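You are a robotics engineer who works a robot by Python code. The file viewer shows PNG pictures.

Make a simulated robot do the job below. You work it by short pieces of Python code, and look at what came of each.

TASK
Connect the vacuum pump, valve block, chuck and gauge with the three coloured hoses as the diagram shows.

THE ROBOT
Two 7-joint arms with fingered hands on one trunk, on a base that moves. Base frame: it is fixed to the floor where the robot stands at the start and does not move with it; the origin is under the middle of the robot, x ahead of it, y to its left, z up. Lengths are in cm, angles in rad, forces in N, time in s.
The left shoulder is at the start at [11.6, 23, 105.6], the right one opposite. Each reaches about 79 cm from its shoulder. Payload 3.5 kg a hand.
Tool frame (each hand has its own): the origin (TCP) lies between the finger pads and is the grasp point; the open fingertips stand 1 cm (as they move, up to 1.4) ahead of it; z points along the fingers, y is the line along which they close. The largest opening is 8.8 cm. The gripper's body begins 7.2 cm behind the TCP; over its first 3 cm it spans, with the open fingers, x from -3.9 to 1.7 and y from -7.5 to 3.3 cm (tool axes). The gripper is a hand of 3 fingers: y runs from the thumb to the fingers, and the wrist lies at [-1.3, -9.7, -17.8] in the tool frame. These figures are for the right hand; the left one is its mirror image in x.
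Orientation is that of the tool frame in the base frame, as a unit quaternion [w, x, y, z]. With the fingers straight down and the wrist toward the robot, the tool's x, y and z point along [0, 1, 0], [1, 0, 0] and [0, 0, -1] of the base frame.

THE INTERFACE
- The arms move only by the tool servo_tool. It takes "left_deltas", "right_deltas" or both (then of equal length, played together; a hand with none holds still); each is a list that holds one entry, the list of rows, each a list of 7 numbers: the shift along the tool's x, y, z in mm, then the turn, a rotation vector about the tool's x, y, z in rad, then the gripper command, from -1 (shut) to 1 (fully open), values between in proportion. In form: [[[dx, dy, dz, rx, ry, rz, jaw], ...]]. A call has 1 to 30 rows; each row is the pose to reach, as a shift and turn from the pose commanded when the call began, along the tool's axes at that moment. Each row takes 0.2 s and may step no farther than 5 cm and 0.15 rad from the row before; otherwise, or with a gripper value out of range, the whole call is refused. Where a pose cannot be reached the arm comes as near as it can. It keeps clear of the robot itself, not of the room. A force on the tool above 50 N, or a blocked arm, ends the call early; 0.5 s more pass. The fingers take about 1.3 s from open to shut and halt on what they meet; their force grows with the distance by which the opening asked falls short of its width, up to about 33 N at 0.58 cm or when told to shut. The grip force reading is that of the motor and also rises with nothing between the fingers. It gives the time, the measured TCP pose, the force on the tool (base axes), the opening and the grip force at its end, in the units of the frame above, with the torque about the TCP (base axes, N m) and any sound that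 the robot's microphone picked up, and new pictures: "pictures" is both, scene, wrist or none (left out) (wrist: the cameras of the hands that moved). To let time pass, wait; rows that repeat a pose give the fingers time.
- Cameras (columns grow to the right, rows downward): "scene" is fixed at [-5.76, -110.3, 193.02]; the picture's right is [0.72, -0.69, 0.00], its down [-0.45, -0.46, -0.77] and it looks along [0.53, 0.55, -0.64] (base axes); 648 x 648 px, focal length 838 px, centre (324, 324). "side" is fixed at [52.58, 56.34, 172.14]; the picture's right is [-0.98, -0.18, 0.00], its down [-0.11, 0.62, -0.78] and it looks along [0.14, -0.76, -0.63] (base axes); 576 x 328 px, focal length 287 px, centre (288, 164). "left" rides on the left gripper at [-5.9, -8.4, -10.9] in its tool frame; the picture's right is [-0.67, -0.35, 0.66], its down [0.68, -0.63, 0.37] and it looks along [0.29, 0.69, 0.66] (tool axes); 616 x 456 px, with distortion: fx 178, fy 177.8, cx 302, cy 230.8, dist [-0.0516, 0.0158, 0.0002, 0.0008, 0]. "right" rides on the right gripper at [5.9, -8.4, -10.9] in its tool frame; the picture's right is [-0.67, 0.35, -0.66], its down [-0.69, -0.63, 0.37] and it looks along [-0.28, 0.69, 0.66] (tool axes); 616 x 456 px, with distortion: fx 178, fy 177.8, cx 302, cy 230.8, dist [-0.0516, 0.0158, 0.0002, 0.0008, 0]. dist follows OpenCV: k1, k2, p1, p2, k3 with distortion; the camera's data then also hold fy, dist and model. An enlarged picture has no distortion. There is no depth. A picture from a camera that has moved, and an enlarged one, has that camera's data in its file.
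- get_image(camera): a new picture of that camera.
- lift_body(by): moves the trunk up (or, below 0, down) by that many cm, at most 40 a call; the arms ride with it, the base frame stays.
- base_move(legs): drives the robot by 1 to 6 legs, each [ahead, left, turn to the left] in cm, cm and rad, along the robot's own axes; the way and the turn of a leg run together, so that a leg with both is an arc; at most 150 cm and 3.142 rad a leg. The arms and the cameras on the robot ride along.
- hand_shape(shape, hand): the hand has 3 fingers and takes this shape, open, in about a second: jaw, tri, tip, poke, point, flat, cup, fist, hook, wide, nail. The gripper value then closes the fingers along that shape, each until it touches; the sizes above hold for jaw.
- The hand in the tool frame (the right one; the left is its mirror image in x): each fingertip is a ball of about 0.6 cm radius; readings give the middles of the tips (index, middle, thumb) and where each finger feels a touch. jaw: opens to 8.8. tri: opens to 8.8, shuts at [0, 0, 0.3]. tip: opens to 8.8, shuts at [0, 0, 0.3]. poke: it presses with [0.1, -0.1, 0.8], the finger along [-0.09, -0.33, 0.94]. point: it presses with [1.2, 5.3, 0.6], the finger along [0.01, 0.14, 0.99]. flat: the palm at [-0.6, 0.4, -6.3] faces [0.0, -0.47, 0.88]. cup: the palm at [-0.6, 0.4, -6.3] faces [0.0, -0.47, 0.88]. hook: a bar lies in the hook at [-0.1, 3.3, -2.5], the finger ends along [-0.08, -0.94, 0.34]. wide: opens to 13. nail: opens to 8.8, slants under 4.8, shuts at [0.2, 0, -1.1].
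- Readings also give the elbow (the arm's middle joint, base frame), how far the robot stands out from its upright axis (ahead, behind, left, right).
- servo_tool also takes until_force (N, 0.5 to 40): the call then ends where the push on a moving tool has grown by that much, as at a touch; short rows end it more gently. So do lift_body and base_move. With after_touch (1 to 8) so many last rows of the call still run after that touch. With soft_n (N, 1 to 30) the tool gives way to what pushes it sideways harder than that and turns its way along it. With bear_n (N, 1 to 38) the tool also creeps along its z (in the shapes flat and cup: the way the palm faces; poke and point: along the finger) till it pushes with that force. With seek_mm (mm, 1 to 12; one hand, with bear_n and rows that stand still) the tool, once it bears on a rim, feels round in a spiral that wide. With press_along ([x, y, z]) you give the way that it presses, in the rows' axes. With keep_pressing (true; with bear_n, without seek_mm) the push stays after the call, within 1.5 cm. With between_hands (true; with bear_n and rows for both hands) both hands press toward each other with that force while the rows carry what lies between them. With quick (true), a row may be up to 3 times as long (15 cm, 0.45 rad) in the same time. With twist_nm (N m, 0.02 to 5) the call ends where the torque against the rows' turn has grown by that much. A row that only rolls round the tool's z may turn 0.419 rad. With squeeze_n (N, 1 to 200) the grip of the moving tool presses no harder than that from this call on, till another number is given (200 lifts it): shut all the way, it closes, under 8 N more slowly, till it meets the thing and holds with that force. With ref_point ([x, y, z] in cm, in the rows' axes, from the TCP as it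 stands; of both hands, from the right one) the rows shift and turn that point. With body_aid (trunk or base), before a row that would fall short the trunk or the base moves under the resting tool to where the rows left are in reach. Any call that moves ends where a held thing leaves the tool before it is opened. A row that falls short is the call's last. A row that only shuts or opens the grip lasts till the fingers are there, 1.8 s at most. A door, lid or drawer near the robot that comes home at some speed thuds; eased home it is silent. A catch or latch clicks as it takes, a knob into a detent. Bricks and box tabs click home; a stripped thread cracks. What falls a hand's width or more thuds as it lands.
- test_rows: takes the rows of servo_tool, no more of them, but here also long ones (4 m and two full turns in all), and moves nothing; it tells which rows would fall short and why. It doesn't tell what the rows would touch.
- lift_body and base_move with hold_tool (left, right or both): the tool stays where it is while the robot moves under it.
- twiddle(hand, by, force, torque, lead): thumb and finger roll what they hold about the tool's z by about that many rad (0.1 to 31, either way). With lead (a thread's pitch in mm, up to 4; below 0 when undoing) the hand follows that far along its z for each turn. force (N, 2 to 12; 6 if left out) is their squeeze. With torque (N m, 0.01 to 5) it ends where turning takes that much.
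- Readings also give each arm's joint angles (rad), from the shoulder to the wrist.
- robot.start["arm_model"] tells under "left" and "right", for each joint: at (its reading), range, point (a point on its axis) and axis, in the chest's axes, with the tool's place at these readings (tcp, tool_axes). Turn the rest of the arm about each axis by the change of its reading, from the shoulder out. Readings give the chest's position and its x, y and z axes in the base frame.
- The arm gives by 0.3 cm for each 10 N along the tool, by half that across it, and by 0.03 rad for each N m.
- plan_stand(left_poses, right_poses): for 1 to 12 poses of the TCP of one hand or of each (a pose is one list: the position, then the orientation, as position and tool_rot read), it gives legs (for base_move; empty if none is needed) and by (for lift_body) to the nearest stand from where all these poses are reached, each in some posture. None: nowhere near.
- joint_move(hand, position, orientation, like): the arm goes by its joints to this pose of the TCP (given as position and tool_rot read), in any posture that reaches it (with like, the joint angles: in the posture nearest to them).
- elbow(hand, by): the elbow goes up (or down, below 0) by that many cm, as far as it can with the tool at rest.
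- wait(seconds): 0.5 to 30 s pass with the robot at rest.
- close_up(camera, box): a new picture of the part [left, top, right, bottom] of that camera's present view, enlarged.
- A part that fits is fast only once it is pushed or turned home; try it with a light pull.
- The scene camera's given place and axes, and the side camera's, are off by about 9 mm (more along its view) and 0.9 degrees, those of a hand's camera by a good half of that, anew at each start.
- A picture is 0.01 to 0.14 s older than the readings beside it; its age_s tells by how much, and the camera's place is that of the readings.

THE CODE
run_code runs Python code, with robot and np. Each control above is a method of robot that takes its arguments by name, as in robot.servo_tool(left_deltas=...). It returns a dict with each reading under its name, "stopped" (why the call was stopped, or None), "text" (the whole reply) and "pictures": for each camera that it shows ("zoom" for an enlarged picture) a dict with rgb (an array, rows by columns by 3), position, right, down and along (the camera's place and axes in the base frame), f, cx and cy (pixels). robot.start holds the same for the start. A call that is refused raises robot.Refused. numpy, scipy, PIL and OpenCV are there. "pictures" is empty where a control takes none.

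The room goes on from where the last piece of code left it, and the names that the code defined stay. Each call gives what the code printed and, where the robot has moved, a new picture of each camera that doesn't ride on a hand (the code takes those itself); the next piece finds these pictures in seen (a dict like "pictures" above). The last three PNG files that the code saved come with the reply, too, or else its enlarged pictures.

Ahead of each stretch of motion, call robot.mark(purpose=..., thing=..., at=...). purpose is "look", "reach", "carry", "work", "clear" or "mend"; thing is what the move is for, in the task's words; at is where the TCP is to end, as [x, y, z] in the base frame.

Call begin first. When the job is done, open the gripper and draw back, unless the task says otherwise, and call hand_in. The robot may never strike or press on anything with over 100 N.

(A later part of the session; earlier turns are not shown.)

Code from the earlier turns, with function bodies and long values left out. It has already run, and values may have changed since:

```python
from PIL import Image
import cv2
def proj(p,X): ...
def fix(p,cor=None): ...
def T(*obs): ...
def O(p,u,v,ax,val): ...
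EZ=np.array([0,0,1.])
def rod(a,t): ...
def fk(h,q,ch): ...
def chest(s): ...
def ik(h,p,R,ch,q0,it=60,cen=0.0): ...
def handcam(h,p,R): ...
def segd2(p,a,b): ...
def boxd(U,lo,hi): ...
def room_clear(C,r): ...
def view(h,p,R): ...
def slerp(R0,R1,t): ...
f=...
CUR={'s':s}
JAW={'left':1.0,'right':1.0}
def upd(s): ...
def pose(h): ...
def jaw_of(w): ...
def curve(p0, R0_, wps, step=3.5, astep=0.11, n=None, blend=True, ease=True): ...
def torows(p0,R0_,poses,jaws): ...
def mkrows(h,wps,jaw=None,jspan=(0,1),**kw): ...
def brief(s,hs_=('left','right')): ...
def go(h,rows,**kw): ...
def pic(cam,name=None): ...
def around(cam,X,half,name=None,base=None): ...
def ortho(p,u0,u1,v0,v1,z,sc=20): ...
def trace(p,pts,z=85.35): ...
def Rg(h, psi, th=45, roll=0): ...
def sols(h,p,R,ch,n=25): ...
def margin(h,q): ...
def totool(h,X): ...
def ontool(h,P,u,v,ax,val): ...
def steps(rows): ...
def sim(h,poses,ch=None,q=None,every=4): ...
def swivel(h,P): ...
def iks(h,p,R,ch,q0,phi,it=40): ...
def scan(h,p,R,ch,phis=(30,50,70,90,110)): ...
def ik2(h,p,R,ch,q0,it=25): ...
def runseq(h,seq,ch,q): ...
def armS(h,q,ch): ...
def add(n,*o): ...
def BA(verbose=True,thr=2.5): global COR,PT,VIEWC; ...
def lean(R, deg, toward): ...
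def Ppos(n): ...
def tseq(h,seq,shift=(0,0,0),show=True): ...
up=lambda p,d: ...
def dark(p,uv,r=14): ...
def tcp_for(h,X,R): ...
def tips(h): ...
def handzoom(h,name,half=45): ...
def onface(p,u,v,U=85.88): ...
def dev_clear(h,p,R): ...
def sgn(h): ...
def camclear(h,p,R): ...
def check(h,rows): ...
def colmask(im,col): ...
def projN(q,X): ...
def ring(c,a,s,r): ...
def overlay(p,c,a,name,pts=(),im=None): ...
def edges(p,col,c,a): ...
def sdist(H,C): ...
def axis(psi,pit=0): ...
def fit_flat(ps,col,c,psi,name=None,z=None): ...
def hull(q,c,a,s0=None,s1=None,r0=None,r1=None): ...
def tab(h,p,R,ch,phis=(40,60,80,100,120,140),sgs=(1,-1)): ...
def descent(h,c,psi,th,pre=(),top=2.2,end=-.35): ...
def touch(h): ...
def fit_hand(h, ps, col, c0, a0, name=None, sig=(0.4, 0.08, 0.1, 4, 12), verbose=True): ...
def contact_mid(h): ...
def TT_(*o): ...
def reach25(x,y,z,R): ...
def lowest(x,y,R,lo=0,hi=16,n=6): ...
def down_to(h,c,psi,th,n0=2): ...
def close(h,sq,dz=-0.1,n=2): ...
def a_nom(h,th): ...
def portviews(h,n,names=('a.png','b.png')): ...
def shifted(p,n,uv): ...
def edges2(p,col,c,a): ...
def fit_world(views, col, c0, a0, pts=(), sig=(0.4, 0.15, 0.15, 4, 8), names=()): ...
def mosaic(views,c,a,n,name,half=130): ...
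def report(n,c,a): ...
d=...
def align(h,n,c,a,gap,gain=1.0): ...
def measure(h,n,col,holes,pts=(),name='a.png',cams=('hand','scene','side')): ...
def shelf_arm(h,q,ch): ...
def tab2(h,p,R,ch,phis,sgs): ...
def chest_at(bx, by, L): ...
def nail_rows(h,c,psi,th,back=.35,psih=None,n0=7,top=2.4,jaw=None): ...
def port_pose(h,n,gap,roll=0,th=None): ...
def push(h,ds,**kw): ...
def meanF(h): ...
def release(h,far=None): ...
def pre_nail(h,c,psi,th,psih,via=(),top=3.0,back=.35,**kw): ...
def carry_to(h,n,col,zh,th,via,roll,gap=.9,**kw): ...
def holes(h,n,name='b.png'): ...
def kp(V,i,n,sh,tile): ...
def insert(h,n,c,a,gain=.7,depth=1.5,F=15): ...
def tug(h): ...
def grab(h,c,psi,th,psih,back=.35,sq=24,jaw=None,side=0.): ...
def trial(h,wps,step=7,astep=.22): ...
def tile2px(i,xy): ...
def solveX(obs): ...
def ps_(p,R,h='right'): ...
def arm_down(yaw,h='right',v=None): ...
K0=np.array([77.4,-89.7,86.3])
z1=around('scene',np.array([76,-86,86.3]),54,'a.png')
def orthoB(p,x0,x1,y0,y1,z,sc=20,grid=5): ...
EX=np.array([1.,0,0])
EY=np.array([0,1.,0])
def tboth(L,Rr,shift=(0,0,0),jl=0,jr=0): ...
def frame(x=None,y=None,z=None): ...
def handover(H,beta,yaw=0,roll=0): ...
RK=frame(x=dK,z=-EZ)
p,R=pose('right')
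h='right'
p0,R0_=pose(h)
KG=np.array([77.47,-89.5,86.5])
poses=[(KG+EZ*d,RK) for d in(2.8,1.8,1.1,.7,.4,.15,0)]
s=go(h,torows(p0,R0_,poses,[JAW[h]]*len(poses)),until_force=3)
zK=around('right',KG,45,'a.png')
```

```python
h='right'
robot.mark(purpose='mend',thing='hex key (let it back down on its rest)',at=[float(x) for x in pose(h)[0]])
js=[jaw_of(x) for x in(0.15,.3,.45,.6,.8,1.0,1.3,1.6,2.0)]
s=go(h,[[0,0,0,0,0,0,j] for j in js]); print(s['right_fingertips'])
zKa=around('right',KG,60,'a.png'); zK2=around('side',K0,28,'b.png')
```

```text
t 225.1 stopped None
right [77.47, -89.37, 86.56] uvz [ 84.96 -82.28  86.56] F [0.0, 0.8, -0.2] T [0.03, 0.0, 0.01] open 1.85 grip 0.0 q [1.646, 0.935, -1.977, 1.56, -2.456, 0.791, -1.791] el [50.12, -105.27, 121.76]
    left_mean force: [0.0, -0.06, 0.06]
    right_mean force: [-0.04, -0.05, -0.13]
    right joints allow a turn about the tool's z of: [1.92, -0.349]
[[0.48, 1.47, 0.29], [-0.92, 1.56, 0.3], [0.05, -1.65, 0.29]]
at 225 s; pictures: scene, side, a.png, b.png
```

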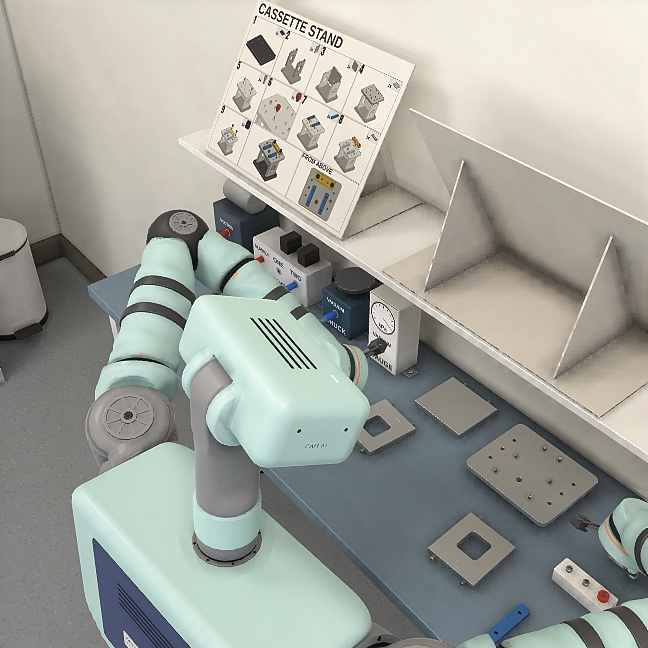

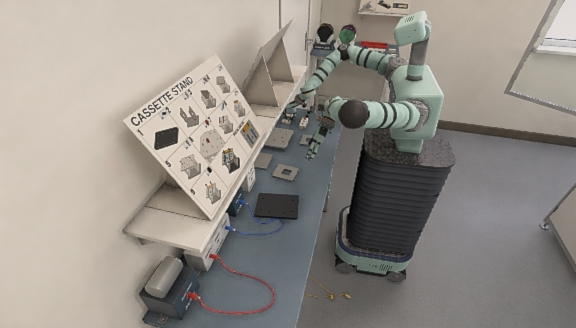

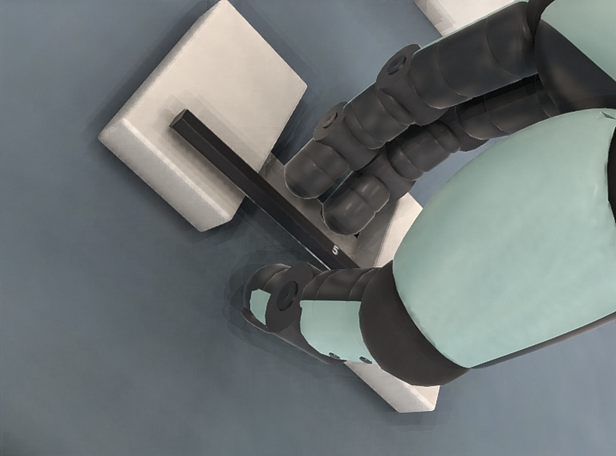

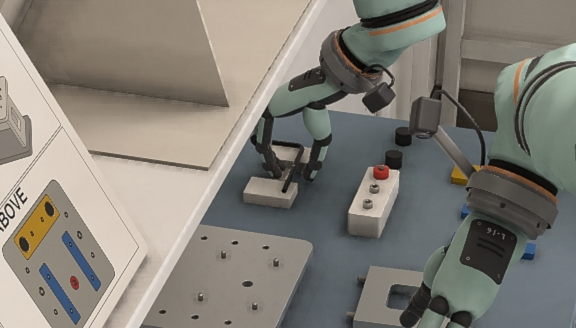

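```python
def crop(z,c,hw,sc=4,gain=1.3):
    w_=cv2.getRectSubPix(np.ascontiguousarray(z['rgb']),(2*hw,2*hw),(float(c[0]-.5),float(c[1]-.5))); return np.clip(cv2.resize(w_,(2*hw*sc,2*hw*sc),interpolation=cv2.INTER_CUBIC)*gain,0,255).astype(np.uint8)
zb=around('right',np.array([78,-86.8,86]),38)
im=np.ascontiguousarray(zb['rgb']).copy(); p,R=pose('right'); q=fix(zb)
for t in CUR['s']['right_fingertips']:
    X=p+R@np.array(t); u=proj(q,X); r=.6*q['f']/((X-q['position'])@q['along']); cv2.circle(im,(int(u[0]),int(u[1])),int(r),(0,255,0),1)
Image.fromarray(cv2.resize(im,None,fx=2,fy=2,interpolation=cv2.INTER_CUBIC)).save('a.png')
Image.fromarray(crop(zK2,(288,170),55,8,1.5)).save('b.png')
```

```text
at 225 s; pictures: a.png, b.png
```

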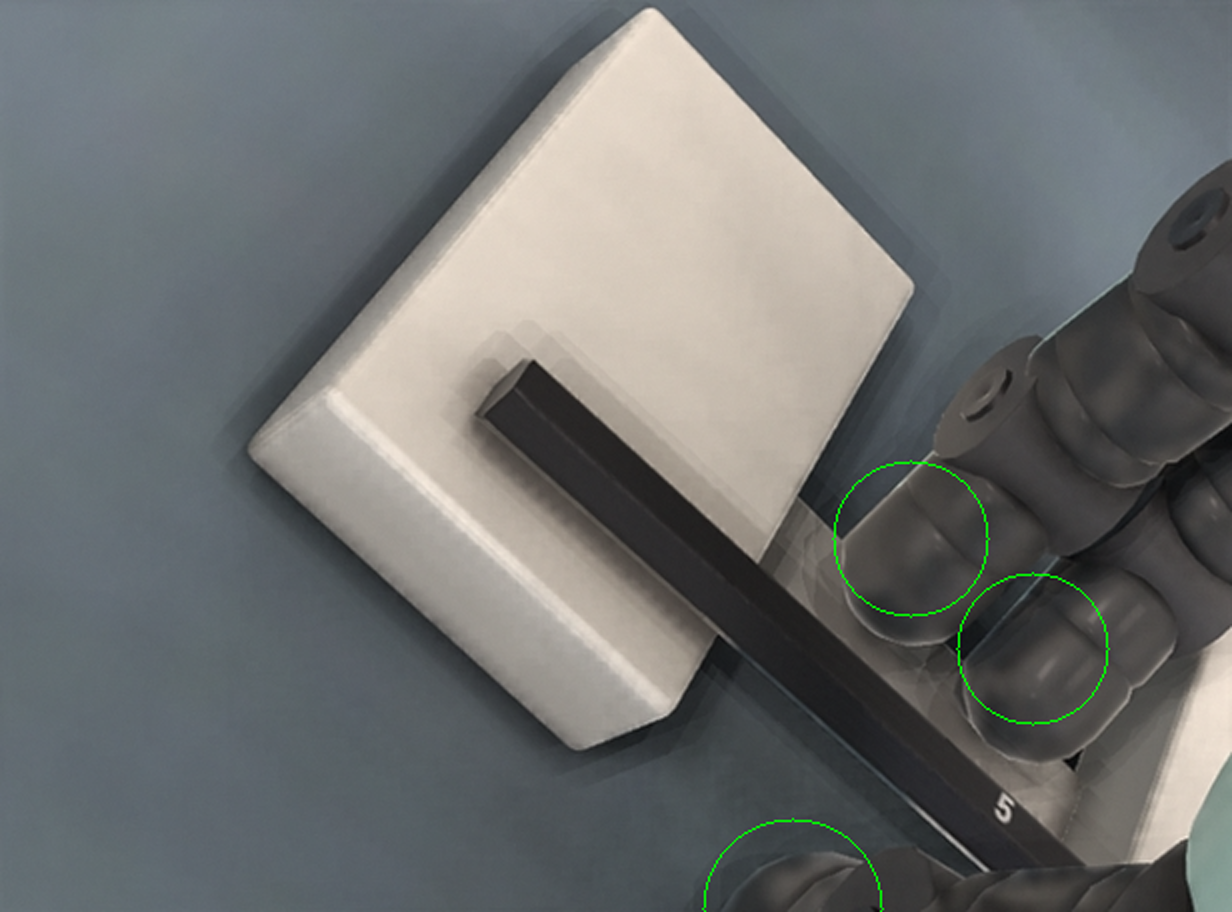

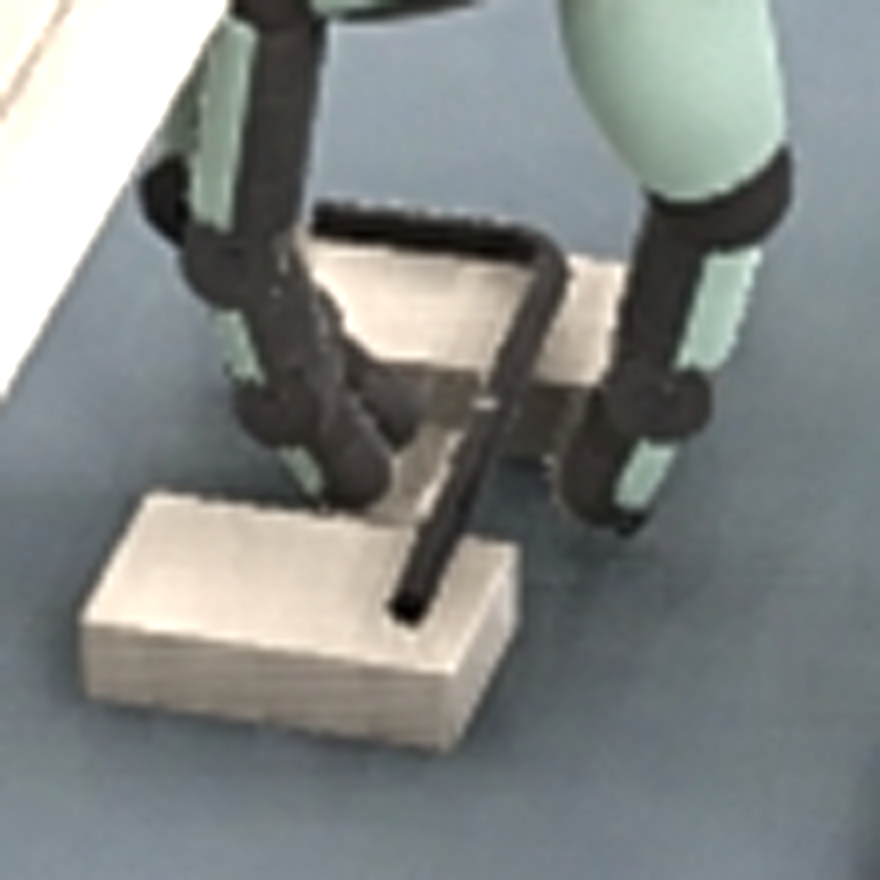

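```python
q=fix(zb)
def ray(q,u,v):
    d=q['along']+q['right']*(u-q['cx'])/q['f']+q['down']*(v-q['cy'])/q.get('fy',q['f']); return d/np.linalg.norm(d)
for nm,top,bot in [('D',(330,395),(248,452)),('C',(668,713),(580,751)),('A',(650,5),(572,68))]:
    B=O(zb,bot[0]/2,bot[1]/2,2,85.0); d=ray(q,top[0]/2,top[1]/2); t=(B[:2]-q['position'][:2])@d[:2]/(d[:2]@d[:2]); print(nm,B,q['position']+t*d)
for zz in (86.3,86.7,86.8): print(zz,O(zb,503/2,388/2,2,zz),O(zb,1000/2,825/2,2,zz))
p,R=pose('right'); print([p+R@np.array(t) for t in CUR['s']['right_fingertips']])
# side view: vertical edge of the block
qs=fix(zK2); f=lambda x,y:(288+(x-440)/8,170+(y-440)/8)
B=O(zK2,*f(447,752),2,85.0); d=ray(qs,*f(452,668)); t=(B[:2]-qs['position'][:2])@d[:2]/(d[:2]@d[:2]); print(B,qs['position']+t*d)
```

```text
Traceback (most recent call last):
  File "code144", line 5, in <module>
    B=O(zb,bot[0]/2,bot[1]/2,2,85.0); d=ray(q,top[0]/2,top[1]/2); t=(B[:2]-q['position'][:2])@d[:2]/(d[:2]@d[:2]); print(nm,B,q['position']+t*d)
  File "code9", line 2, in O
    def O(p,u,v,ax,val): return onp(fix(p),u,v,ax,val)
                                ~~~^^^^^^^^^^^^^^^^^^^
  File "code4", line 25, in onp
    o,d=ray(p,u,v); return o+d*(val-o[ax])/d[ax]
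    ^^^
ValueError: too many values to unpack (expected 2)
at 225 s; pictures: none, as the robot has not moved
```

```python
import linecache,re
src=''.join(linecache.getlines('code4'))
m=re.search(r'(def ray\(.*?)(?=\ndef )',src,re.S); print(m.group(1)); exec(m.group(1),globals())
for nm,top,bot in [('D',(330,395),(248,452)),('C',(668,713),(580,751)),('A',(650,5),(572,68))]:
    B=O(zb,bot[0]/2,bot[1]/2,2,85.0); o,d=ray(q,top[0]/2,top[1]/2); t=(B[:2]-o[:2])@d[:2]/(d[:2]@d[:2]); print(nm,B,o+t*d)
for zz in (86.3,86.7,86.8): print(zz,O(zb,503/2,388/2,2,zz),O(zb,1000/2,825/2,2,zz))
p,R=pose('right'); print([p+R@np.array(t) for t in CUR['s']['right_fingertips']])
qs=fix(zK2); f_=lambda x,y:(288+(x-440)/8,170+(y-440)/8)
B=O(zK2,*f_(447,752),2,85.0); o,d=ray(qs,*f_(452,668)); t=(B[:2]-o[:2])@d[:2]/(d[:2]@d[:2]); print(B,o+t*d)
```

```text
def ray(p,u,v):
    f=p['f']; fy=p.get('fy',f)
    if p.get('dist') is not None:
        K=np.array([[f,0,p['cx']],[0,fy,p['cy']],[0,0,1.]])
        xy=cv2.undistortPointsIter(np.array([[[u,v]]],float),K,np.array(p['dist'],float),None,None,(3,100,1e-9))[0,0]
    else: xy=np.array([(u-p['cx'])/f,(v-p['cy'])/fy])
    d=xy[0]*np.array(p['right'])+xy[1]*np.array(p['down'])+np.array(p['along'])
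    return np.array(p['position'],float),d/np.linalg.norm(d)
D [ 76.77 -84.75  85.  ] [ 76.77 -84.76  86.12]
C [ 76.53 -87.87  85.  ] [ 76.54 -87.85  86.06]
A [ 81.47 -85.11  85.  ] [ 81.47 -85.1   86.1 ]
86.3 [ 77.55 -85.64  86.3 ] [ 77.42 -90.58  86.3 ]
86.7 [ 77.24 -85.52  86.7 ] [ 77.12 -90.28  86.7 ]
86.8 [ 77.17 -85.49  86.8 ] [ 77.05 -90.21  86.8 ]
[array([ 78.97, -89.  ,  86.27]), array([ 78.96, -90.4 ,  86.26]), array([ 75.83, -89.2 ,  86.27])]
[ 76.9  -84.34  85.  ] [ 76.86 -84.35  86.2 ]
at 225 s; pictures: none, as the robot has not moved
```

```python
h='right'
robot.mark(purpose='mend',thing='hex key, as a hook for the fallen yellow hose',at=[77.45,-89.45,86.8])
rows=[[-0.6,0,-1.5,0,0,0,jaw_of(1.4)],[-1.0,0,-2.5,0,0,0,jaw_of(1.0)],[-1.0,0,-2.5,0,0,0,jaw_of(.65)],[-1.0,0,-2.5,0,0,0,jaw_of(.3)],[-1.0,0,-2.5,0,0,0,jaw_of(.3)]]
s=go(h,rows,squeeze_n=12); print(s['right_fingertips'],s.get('right_touch'))
zb=around('right',np.array([77.5,-89,86.4]),45,'a.png'); zK2=around('side',K0,28); Image.fromarray(crop(zK2,(288,170),55,8,1.5)).save('b.png')
```

```text
t 227.2 stopped None
right [77.53, -89.48, 86.82] uvz [ 85.03 -82.38  86.82] F [1.3, 0.0, 1.9] T [0.04, 0.02, 0.0] open 0.62 grip 5.2 q [1.651, 0.939, -1.977, 1.564, -2.447, 0.791, -1.799] el [50.13, -105.33, 121.65]
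    left_mean force: [0.16, -0.24, 0.22]
    right_mean force: [0.23, 0.04, 1.16]
    right_touch: [[0.47, 0.28, 0.4], [-0.93, 0.37, 0.38], [0.08, -0.11, 0.42]]
    right joints allow a turn about the tool's z of: [1.92, -0.349]
[[0.47, 0.66, 0.33], [-0.89, 0.83, 0.31], [-0.04, -0.71, 0.2]] [[0.47, 0.28, 0.4], [-0.93, 0.37, 0.38], [0.08, -0.11, 0.42]]
at 227 s; pictures: scene, side, a.png, b.png
```

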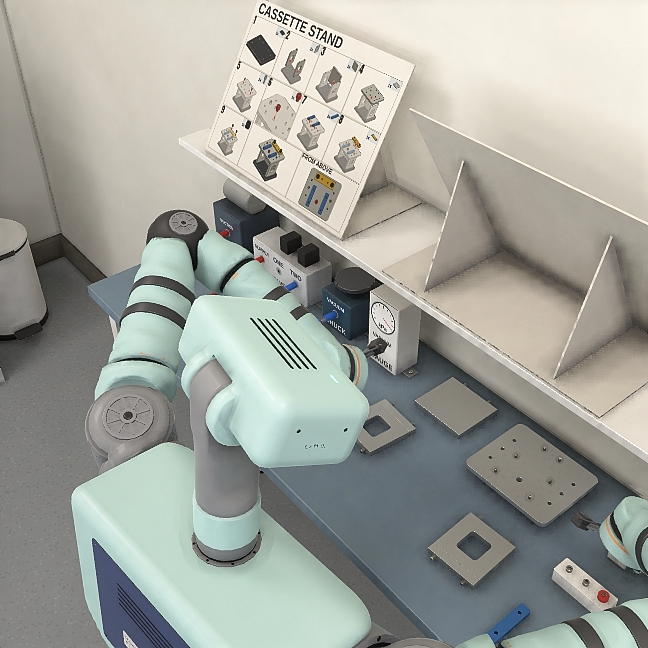

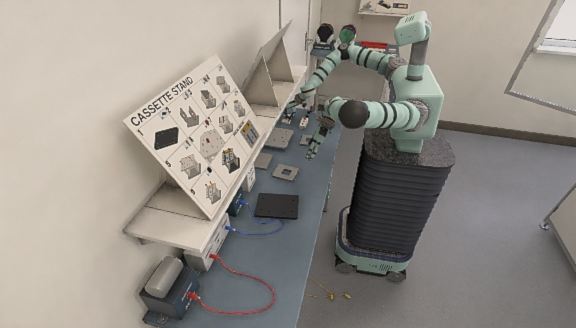

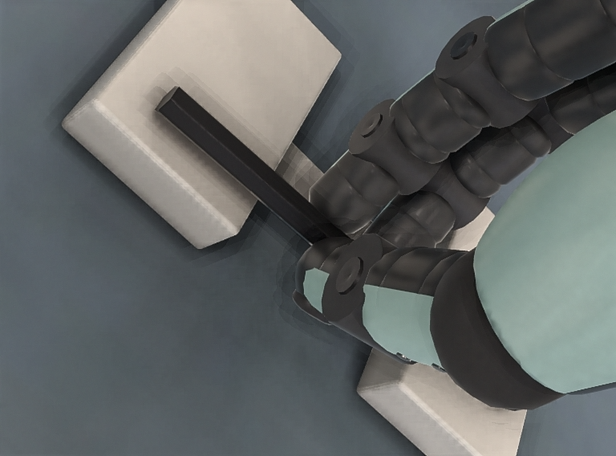

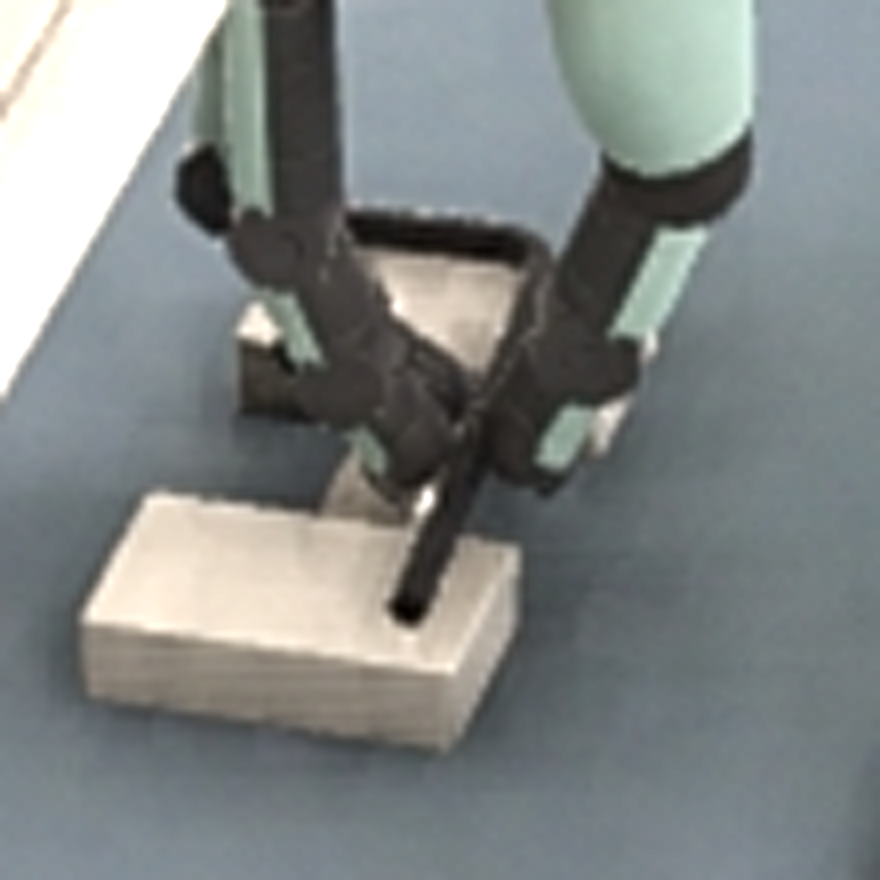

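```python
h='right'; p0,R0_=pose(h)
poses=[(p0+EZ*d,R0_) for d in(.2,.6,1.2,1.8,2.2,2.2)]
s=go(h,torows(p0,R0_,poses,[JAW[h]]*len(poses))); print(s['right_fingertips'],s.get('right_touch'))
zb=around('right',pose(h)[0],70,'a.png'); zK2=around('side',K0,28); Image.fromarray(crop(zK2,(288,160),55,8,1.5)).save('b.png')
```

```text
t 228.4 stopped stopped in row 5 (right hand): the held thing left the tool; the commanded pose is now the measured one
right [77.48, -89.47, 87.86] uvz [ 84.98 -82.38  87.86] F [0.1, 0.4, -0.2] T [0.01, 0.0, 0.01] open 0.49 grip 11.5 q [1.674, 0.951, -1.977, 1.578, -2.426, 0.799, -1.819] el [49.77, -105.6, 122.86]
    right joints allow a turn about the tool's z of: [1.92, -0.349]
    stopped in row 5 (right hand): the held thing left the tool; the commanded pose is now the measured one
[[0.44, 0.49, 0.09], [-0.91, 0.5, 0.28], [0.06, -0.28, 0.06]] None
at 228 s; pictures: scene, side, a.png, b.png
```

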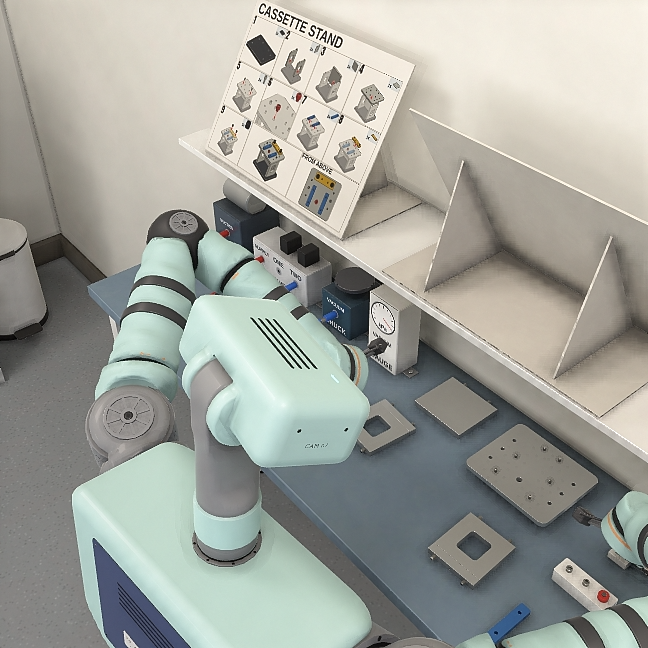

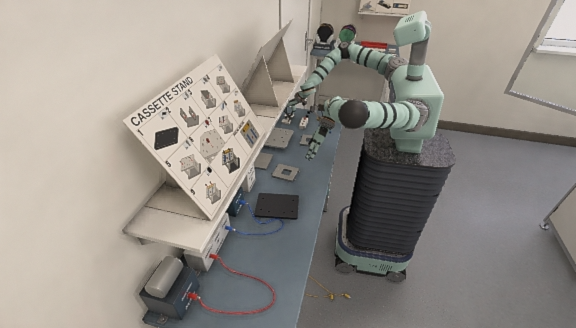

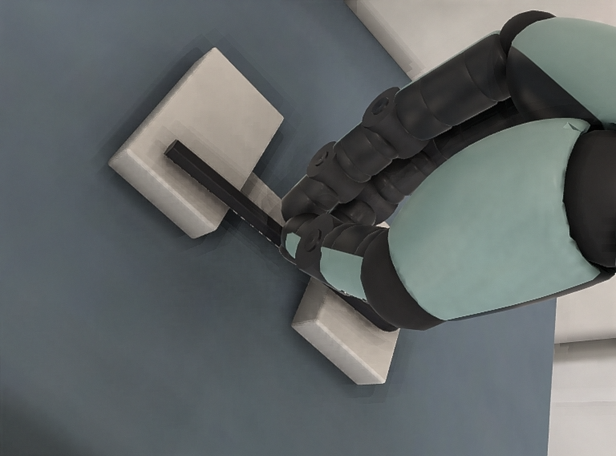

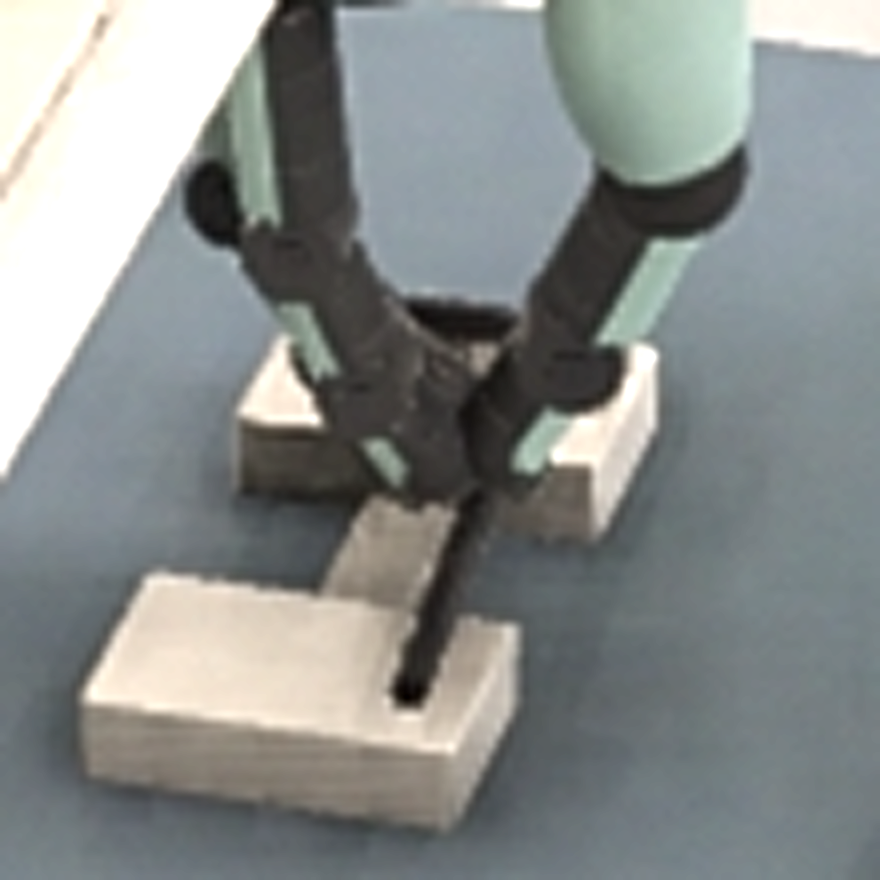

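```python
h='right'
s=upd(robot.hand_shape(shape='nail',hand=h)); JAW[h]=1.0; print(s['right_fingertips'],s['right_opening'])
zb=around('right',np.array([77.5,-91,86.4]),55,'a.png')
Image.fromarray(orthoB(zb,73,83,-97,-83,86.4,60,1)).save('b.png')
```

```text
[[0.06, 4.78, 0.15], [-0.83, -0.39, -3.72], [0.0, -4.8, 0.14]] 8.08
at 230 s; pictures: scene, side, a.png, b.png
```

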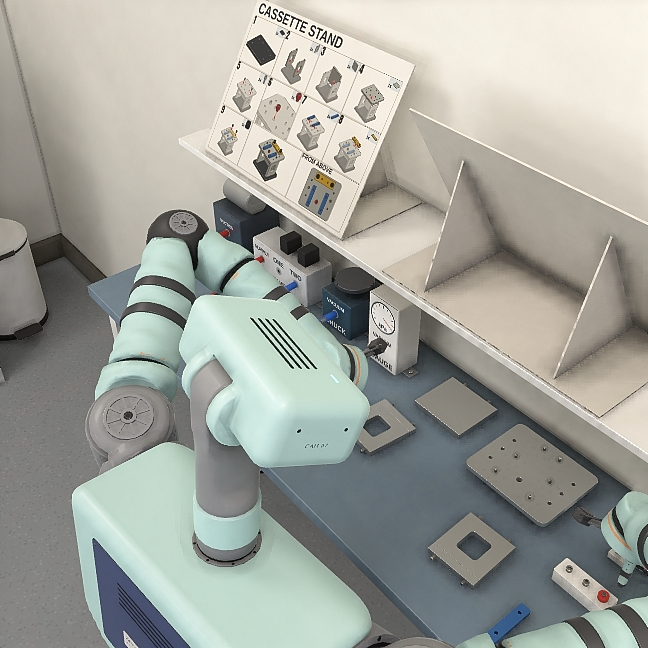

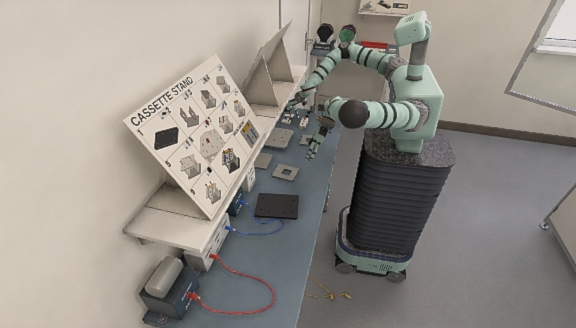

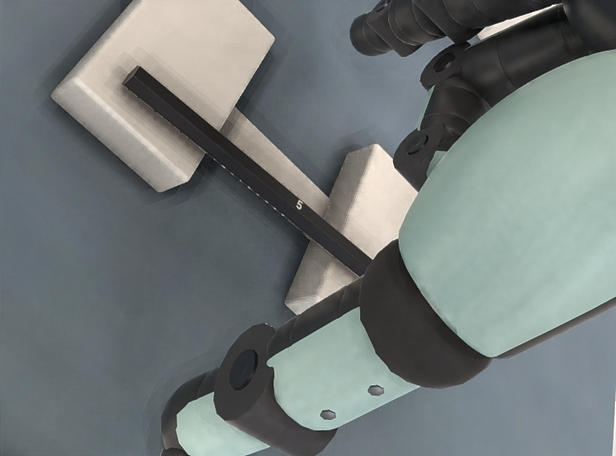

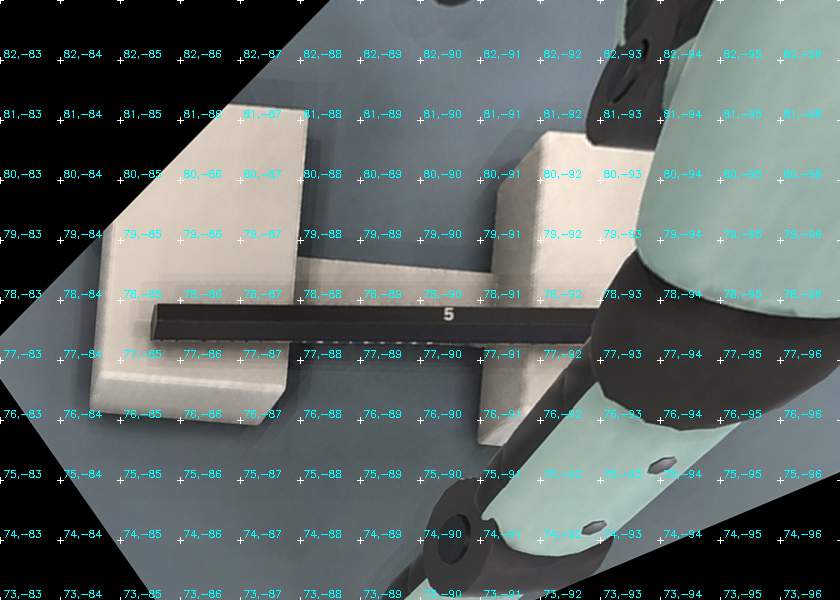

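```python
h='right'; p0,R0_=pose(h)
dK=np.array([.015,1,0]); dK/=np.linalg.norm(dK); RK=frame(x=dK,z=-EZ)
KG=np.array([77.72,-92.95,85.76])
j=jaw_of(1.4)
poses=[(p0+(KG+EZ*1.7-p0)*t,slerp(R0_,RK,t)) for t in(.1,.25,.45,.65,.82,.94,1,1)]
js=[1+(j-1)*t for t in(.2,.4,.6,.8,.95,1,1,1)]
robot.mark(purpose='mend',thing='hex key, as a hook for the fallen yellow hose',at=[float(x) for x in KG])
s=go(h,torows(p0,R0_,poses,js),until_force=3); print(s['right_fingertips'])
p,R=pose(h); print([p+R@np.array(t) for t in s['right_fingertips']])
zb=around('right',KG+EZ*.7,45,'a.png'); zK2=around('side',K0,28); Image.fromarray(crop(zK2,(288,155),55,8,1.5)).save('b.png')
```

```text
t 232.5 stopped None
right [77.84, -93.01, 87.39] uvz [ 85.65 -85.87  87.39] F [-0.1, -0.2, 0.7] T [-0.01, -0.01, -0.03] open 1.47 grip 0.0 q [1.641, 1.019, -1.986, 1.55, -2.377, 0.672, -1.906] el [48.96, -107.34, 122.52]
    right joints allow a turn about the tool's z of: [1.92, -0.349]
[[0.13, 1.33, -1.03], [-0.73, -0.26, -3.84], [0.1, -1.45, -1.18]]
[array([ 79.17, -92.91,  88.43]), array([ 77.55, -93.75,  91.23]), array([ 76.39, -92.89,  88.56])]
at 232 s; pictures: scene, side, a.png, b.png
```

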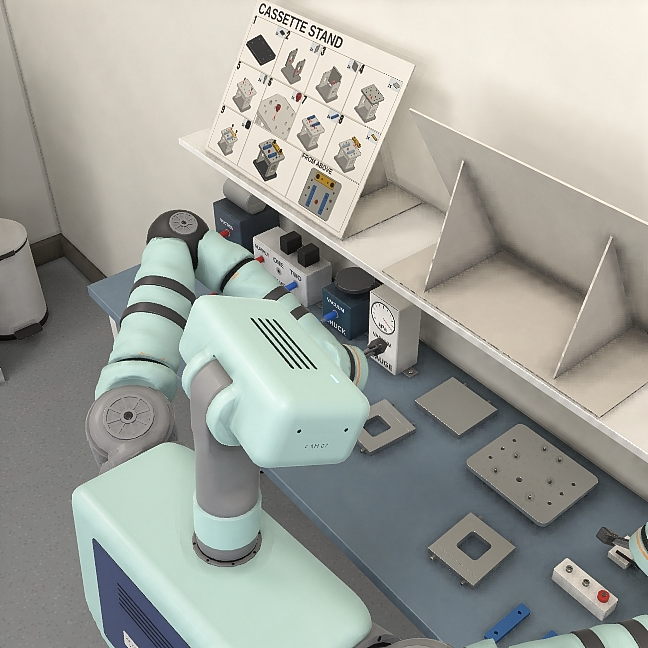

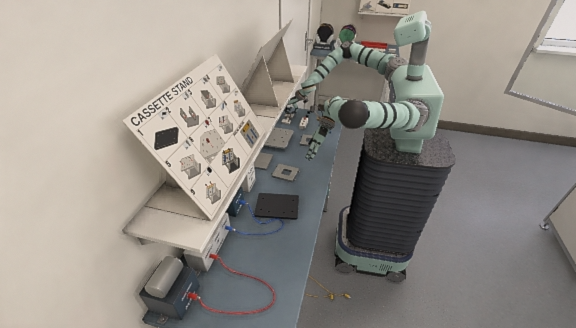

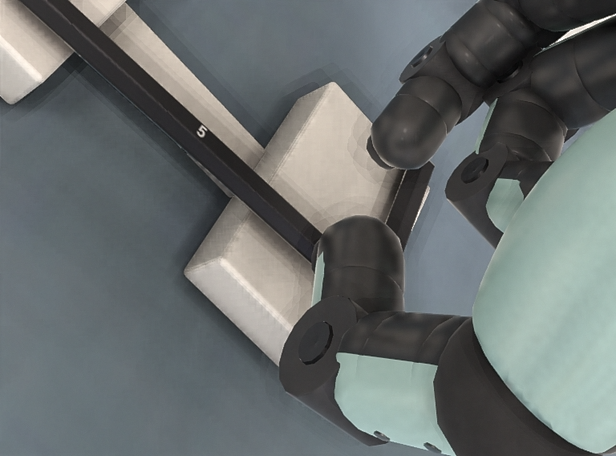

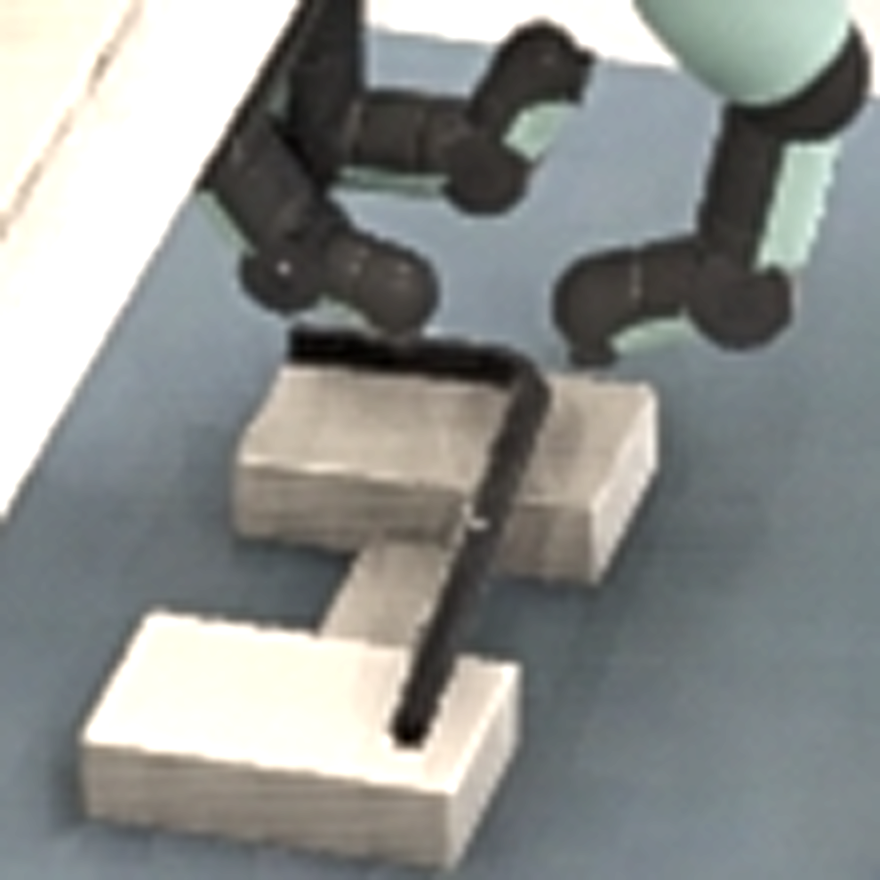

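```python
h='right'; j=JAW[h]
rows=[[0.3,-0.6,d*10,0,0,0,j] for d in(.6,1.0,1.25,1.45,1.6,1.75,1.9,2.05)]
s=go(h,rows,until_force=2.5); p,R=pose(h); tp=np.array([p+R@np.array(t) for t in s['right_fingertips']]); print(tp)
if s['stopped'] and tp[[0,2],2].mean()<87.15:
    s=go(h,[[0,0,0,0,0,0,-1.]]*3,squeeze_n=5,bear_n=3); print(s['right_fingertips'])
    zb=around('right',KG+EZ*.7,45,'a.png')
```

```text
t 234.7 stopped stopped in row 8 (right hand): the force on the tool changed by as much as was asked; the commanded pose now lies on the row's line, as far along as the tool got
right [77.74, -92.88, 85.68] uvz [ 85.54 -85.75  85.68] F [-0.3, 0.1, 1.3] T [0.0, 0.02, 0.01] open 1.46 grip 0.1 q [1.6, 1.002, -1.976, 1.527, -2.419, 0.663, -1.873] el [48.92, -107.36, 120.88]
    right joints allow a turn about the tool's z of: [1.92, -0.349]
    stopped in row 8 (right hand): the force on the tool changed by as much as was asked; the commanded pose now lies on the row's line, as far along as the tool got
[[ 79.07 -92.78  86.72]
 [ 77.45 -93.62  89.52]
 [ 76.29 -92.76  86.85]]
t 236.4 stopped None
right [77.72, -92.89, 85.65] uvz [ 85.52 -85.76  85.65] F [0.5, -0.9, 1.7] T [0.0, -0.01, 0.02] open 0.17 grip 5.1 q [1.599, 1.0, -1.976, 1.525, -2.421, 0.661, -1.871] el [48.92, -107.36, 120.88]
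    left_mean force: [0.12, -0.15, -0.16]
    right_mean force: [0.49, -0.67, 2.49]
    right_touch: [[0.33, 0.3, -0.77], -, [0.14, -0.41, -0.77]]
    right joints allow a turn about the tool's z of: [1.92, -0.349]
[[0.4, 0.47, -1.05], [-0.65, -0.22, -4.66], [0.16, -0.75, -1.21]]
at 236 s; pictures: scene, side, a.png
```

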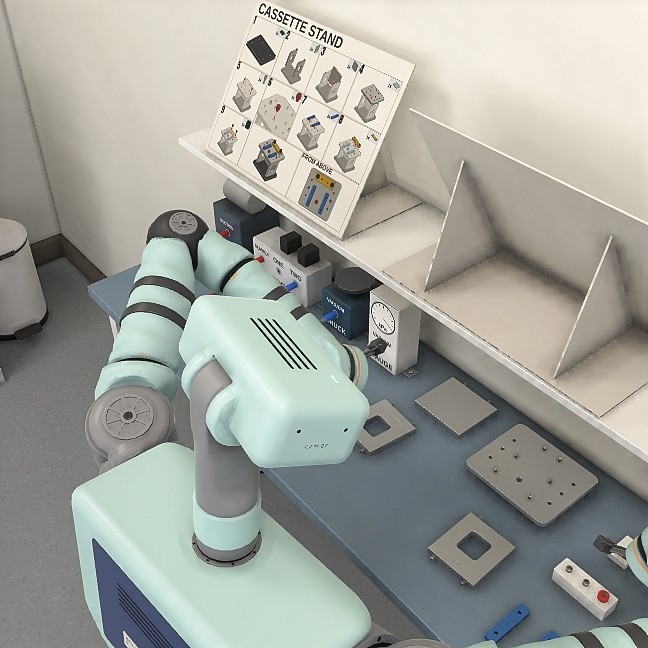

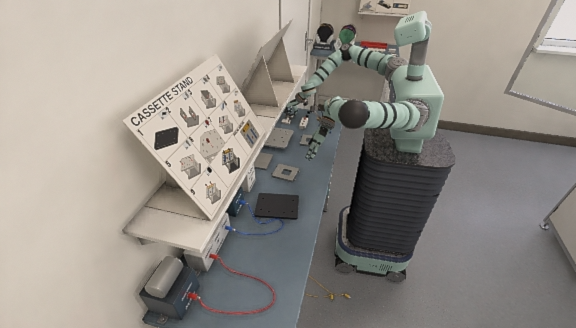

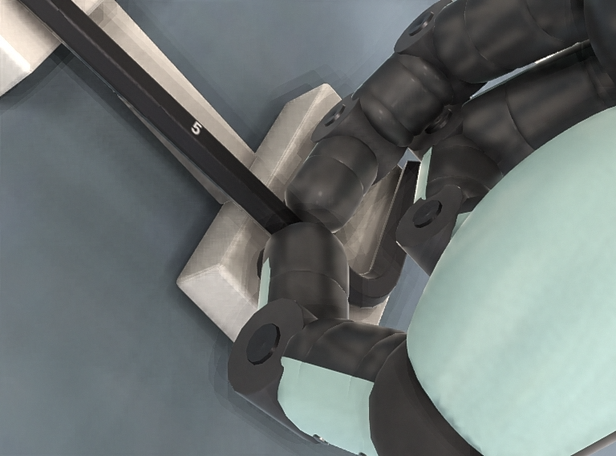

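```python
h='right'
s=go(h,[[0,0,-d*10,0,0,0,-1.] for d in(.3,.9,1.7,2.3,2.5,2.5)]); print(s['right_fingertips'])
zb=around('right',pose(h)[0]+dK*2+EZ,70,'a.png'); zK2=around('side',K0,28); Image.fromarray(crop(zK2,(288,150),55,8,1.5)).save('b.png')
```

```text
t 237.7 stopped None
right [77.59, -92.94, 88.09] uvz [ 85.4  -85.82  88.09] F [0.1, 0.2, -0.5] T [0.03, 0.0, 0.0] open 0.14 grip 4.7 q [1.656, 1.033, -1.984, 1.569, -2.368, 0.688, -1.916] el [48.56, -107.69, 122.79]
    right_touch: [[0.02, 0.08, -0.66], -, [0.19, -0.38, -0.8]]
    right joints allow a turn about the tool's z of: [1.92, -0.349]
[[0.4, 0.47, -1.05], [-0.64, -0.17, -4.66], [0.16, -0.75, -1.21]]
at 238 s; pictures: scene, side, a.png, b.png
```

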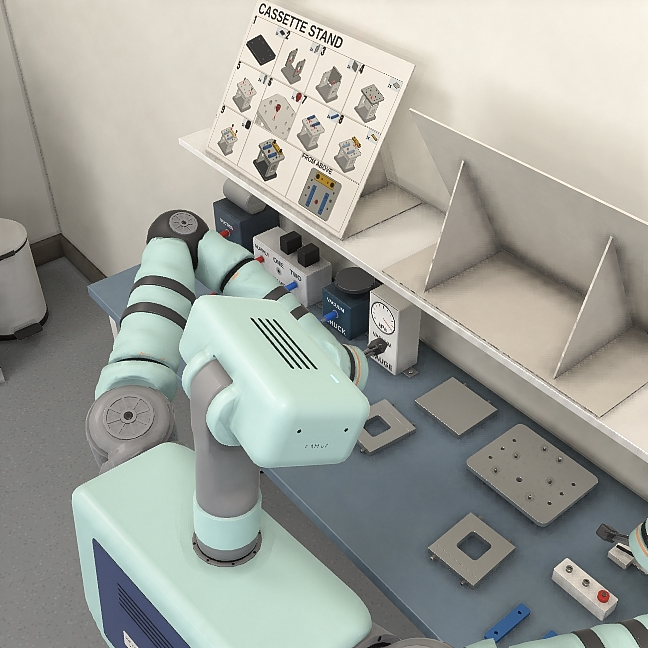

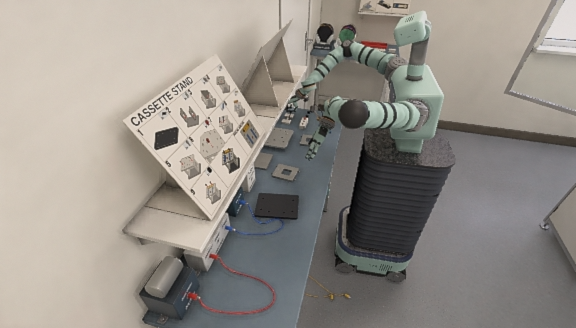

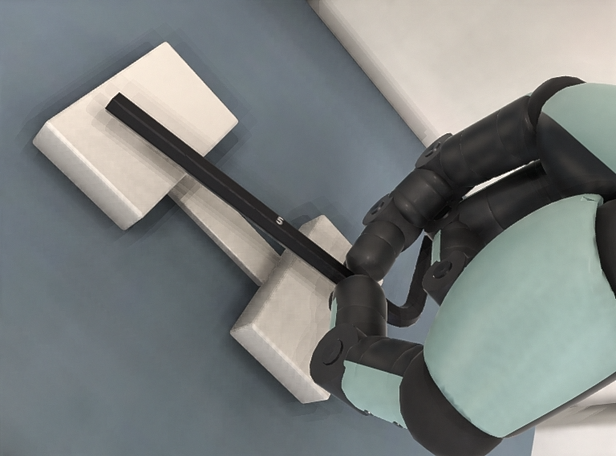

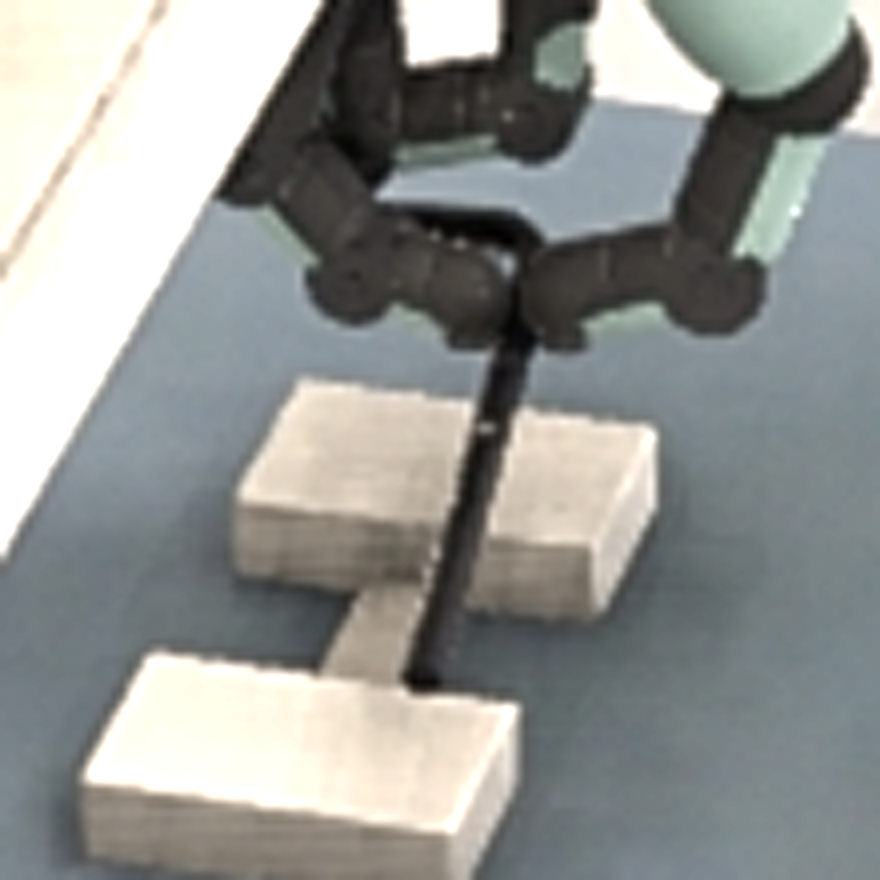

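```python
def ho(Hp,beta,yaw,roll,droop=8,back=0.,L=7.3,s_grip=1.0):
    Q=rod(EZ,np.radians(yaw))@rod(EY,np.radians(roll)); b=np.radians(beta)
    x=Q@np.array([0,np.cos(b),np.sin(b)]); y=Q@EX; Rr=frame(x=x,y=y)
    d=Rr@np.array([np.cos(np.radians(droop)),0,np.sin(np.radians(droop))]); Rl=frame(y=y,z=-d)
    pr_=Hp-Rr@np.array([.2,-.1,-.75]); pl_=Hp+d*(L-s_grip+back)-Rl@np.array([.2,0,.3])
    return (pr_,Rr),(pl_,Rl)
ch=chest(CUR['s'])
for Hp,beta,yaw,roll in [((61,-66,92),35,30,5),((61,-66,92),38,38,5),((61,-66,92),38,38,-5),((62,-62,92),35,35,0)]:
    r_,l_=ho(np.array(Hp,float),beta,yaw,roll); _,l2=ho(np.array(Hp,float),beta,yaw,roll,back=5)
    print(Hp,beta,yaw,roll,dev_clear('right',*r_),dev_clear('left',*l_)); tab2('right',*r_,ch,(80,100,120),(1,)); tab2('left',*l_,ch,(60,80,100,120),(-1,))
    print('   ',tboth([l2,l_],[r_,r_],jl=-.5,jr=-1)[:300])
```

```text
(61, -66, 92) 35 30 5 {} {}
      80:[1.9|-2.2 0.9 -2.4|z108 c8.9] 100:[1.9|-2.1 0.5 -2.1|z115 c8.9] 120:[1.9|-2.2 0.2 -1.6|z122 c8.1]
      60:[2.4|0.2 -1.4 2.9|z98 c27.3] 80:[2.5|0.2 -1.5 -3.0|z105 c27.3] 100:[2.5|0.3 -1.6 -2.6|z113 c23.0] 120:[2.5|0.3 -1.7 -2.2|z120 c19.1]
    left hand would fall short: row 1, 2 (row 1: joint 4 at its end (1 is at the shoulder); short by 12.6 cm and 0.873 rad; another posture of the arm reaches the last pose; with body_aid the robot looks for a place from which the rows are in reach)
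(61, -66, 92) 38 38 5 {} {}
      80:[1.8|-1.9 0.8 -2.7|z107 c7.6] 100:[1.8|-1.6 0.5 -2.6|z115 c7.6] 120:[1.8|-1.0 0.2 -2.9|z121 c6.7]
      60:[2.5|0.4 -1.9 -3.1|z98 c28.0] 80:[2.5|0.5 -1.9 -2.7|z106 c25.7] 100:[2.5|0.6 -2.0 -2.4|z114 c19.6] 120:[2.5|0.7 -2.0 -2.0|z121 c17.1]
    left hand would fall short: row 1, 2 (row 1: joint 4 at its end (1 is at the shoulder); short by 13.5 cm and 0.785 rad; another posture of the arm reaches the last pose; with body_aid the robot looks for a place from which the rows are in reach)
(61, -66, 92) 38 38 -5 {} {}
      80:[1.8|-1.9 0.6 -2.7|z106 c10.0] 100:[1.9|-1.8 0.3 -2.5|z114 c9.7] 120:[1.9|1.9 0.0 0.4|z120 c8.7]
      60:[2.5|0.2 -1.9 -3.1|z98 c29.9] 80:[2.5|0.4 -2.1 -2.7|z105 c24.9] 100:[2.5|0.6 -2.3 -2.3|z112 c18.4] 120:[2.4|0.9 -2.3 -1.9|z119 c15.7]
    left hand would fall short: row 1, 2 (row 1: joint 4 at its end (1 is at the shoulder); short by 14.5 cm and 0.838 rad; another posture of the arm reaches the last pose; with body_aid the robot looks for a place from which the rows are in reach)
(62, -62, 92) 35 35 0 {} {}
      80:[1.8|-2.1 0.8 -2.5|z107 c8.7] 100:[1.8|-2.0 0.4 -2.2|z115 c8.5] 120:[1.8|-2.3 0.1 -1.5|z121 c7.7]
      60:[2.5|0.1 -1.5 2.9|z98 c28.6] 80:[2.5|0.1 -1.6 -3.0|z105 c28.6] 100:[2.5|0.2 -1.8 -2.6|z112 c25.0] 120:[2.5|0.3 -1.9 -2.2|z119 c20.2]
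    left hand would fall short: row 1, 2 (row 1: joint 4 at its end (1 is at the shoulder); short by 11.0 cm and 0.873 rad; another posture of the arm reaches the last pose; with body_aid the robot looks for a place from which the rows are in reach)
at 238 s; pictures: scene, side
```

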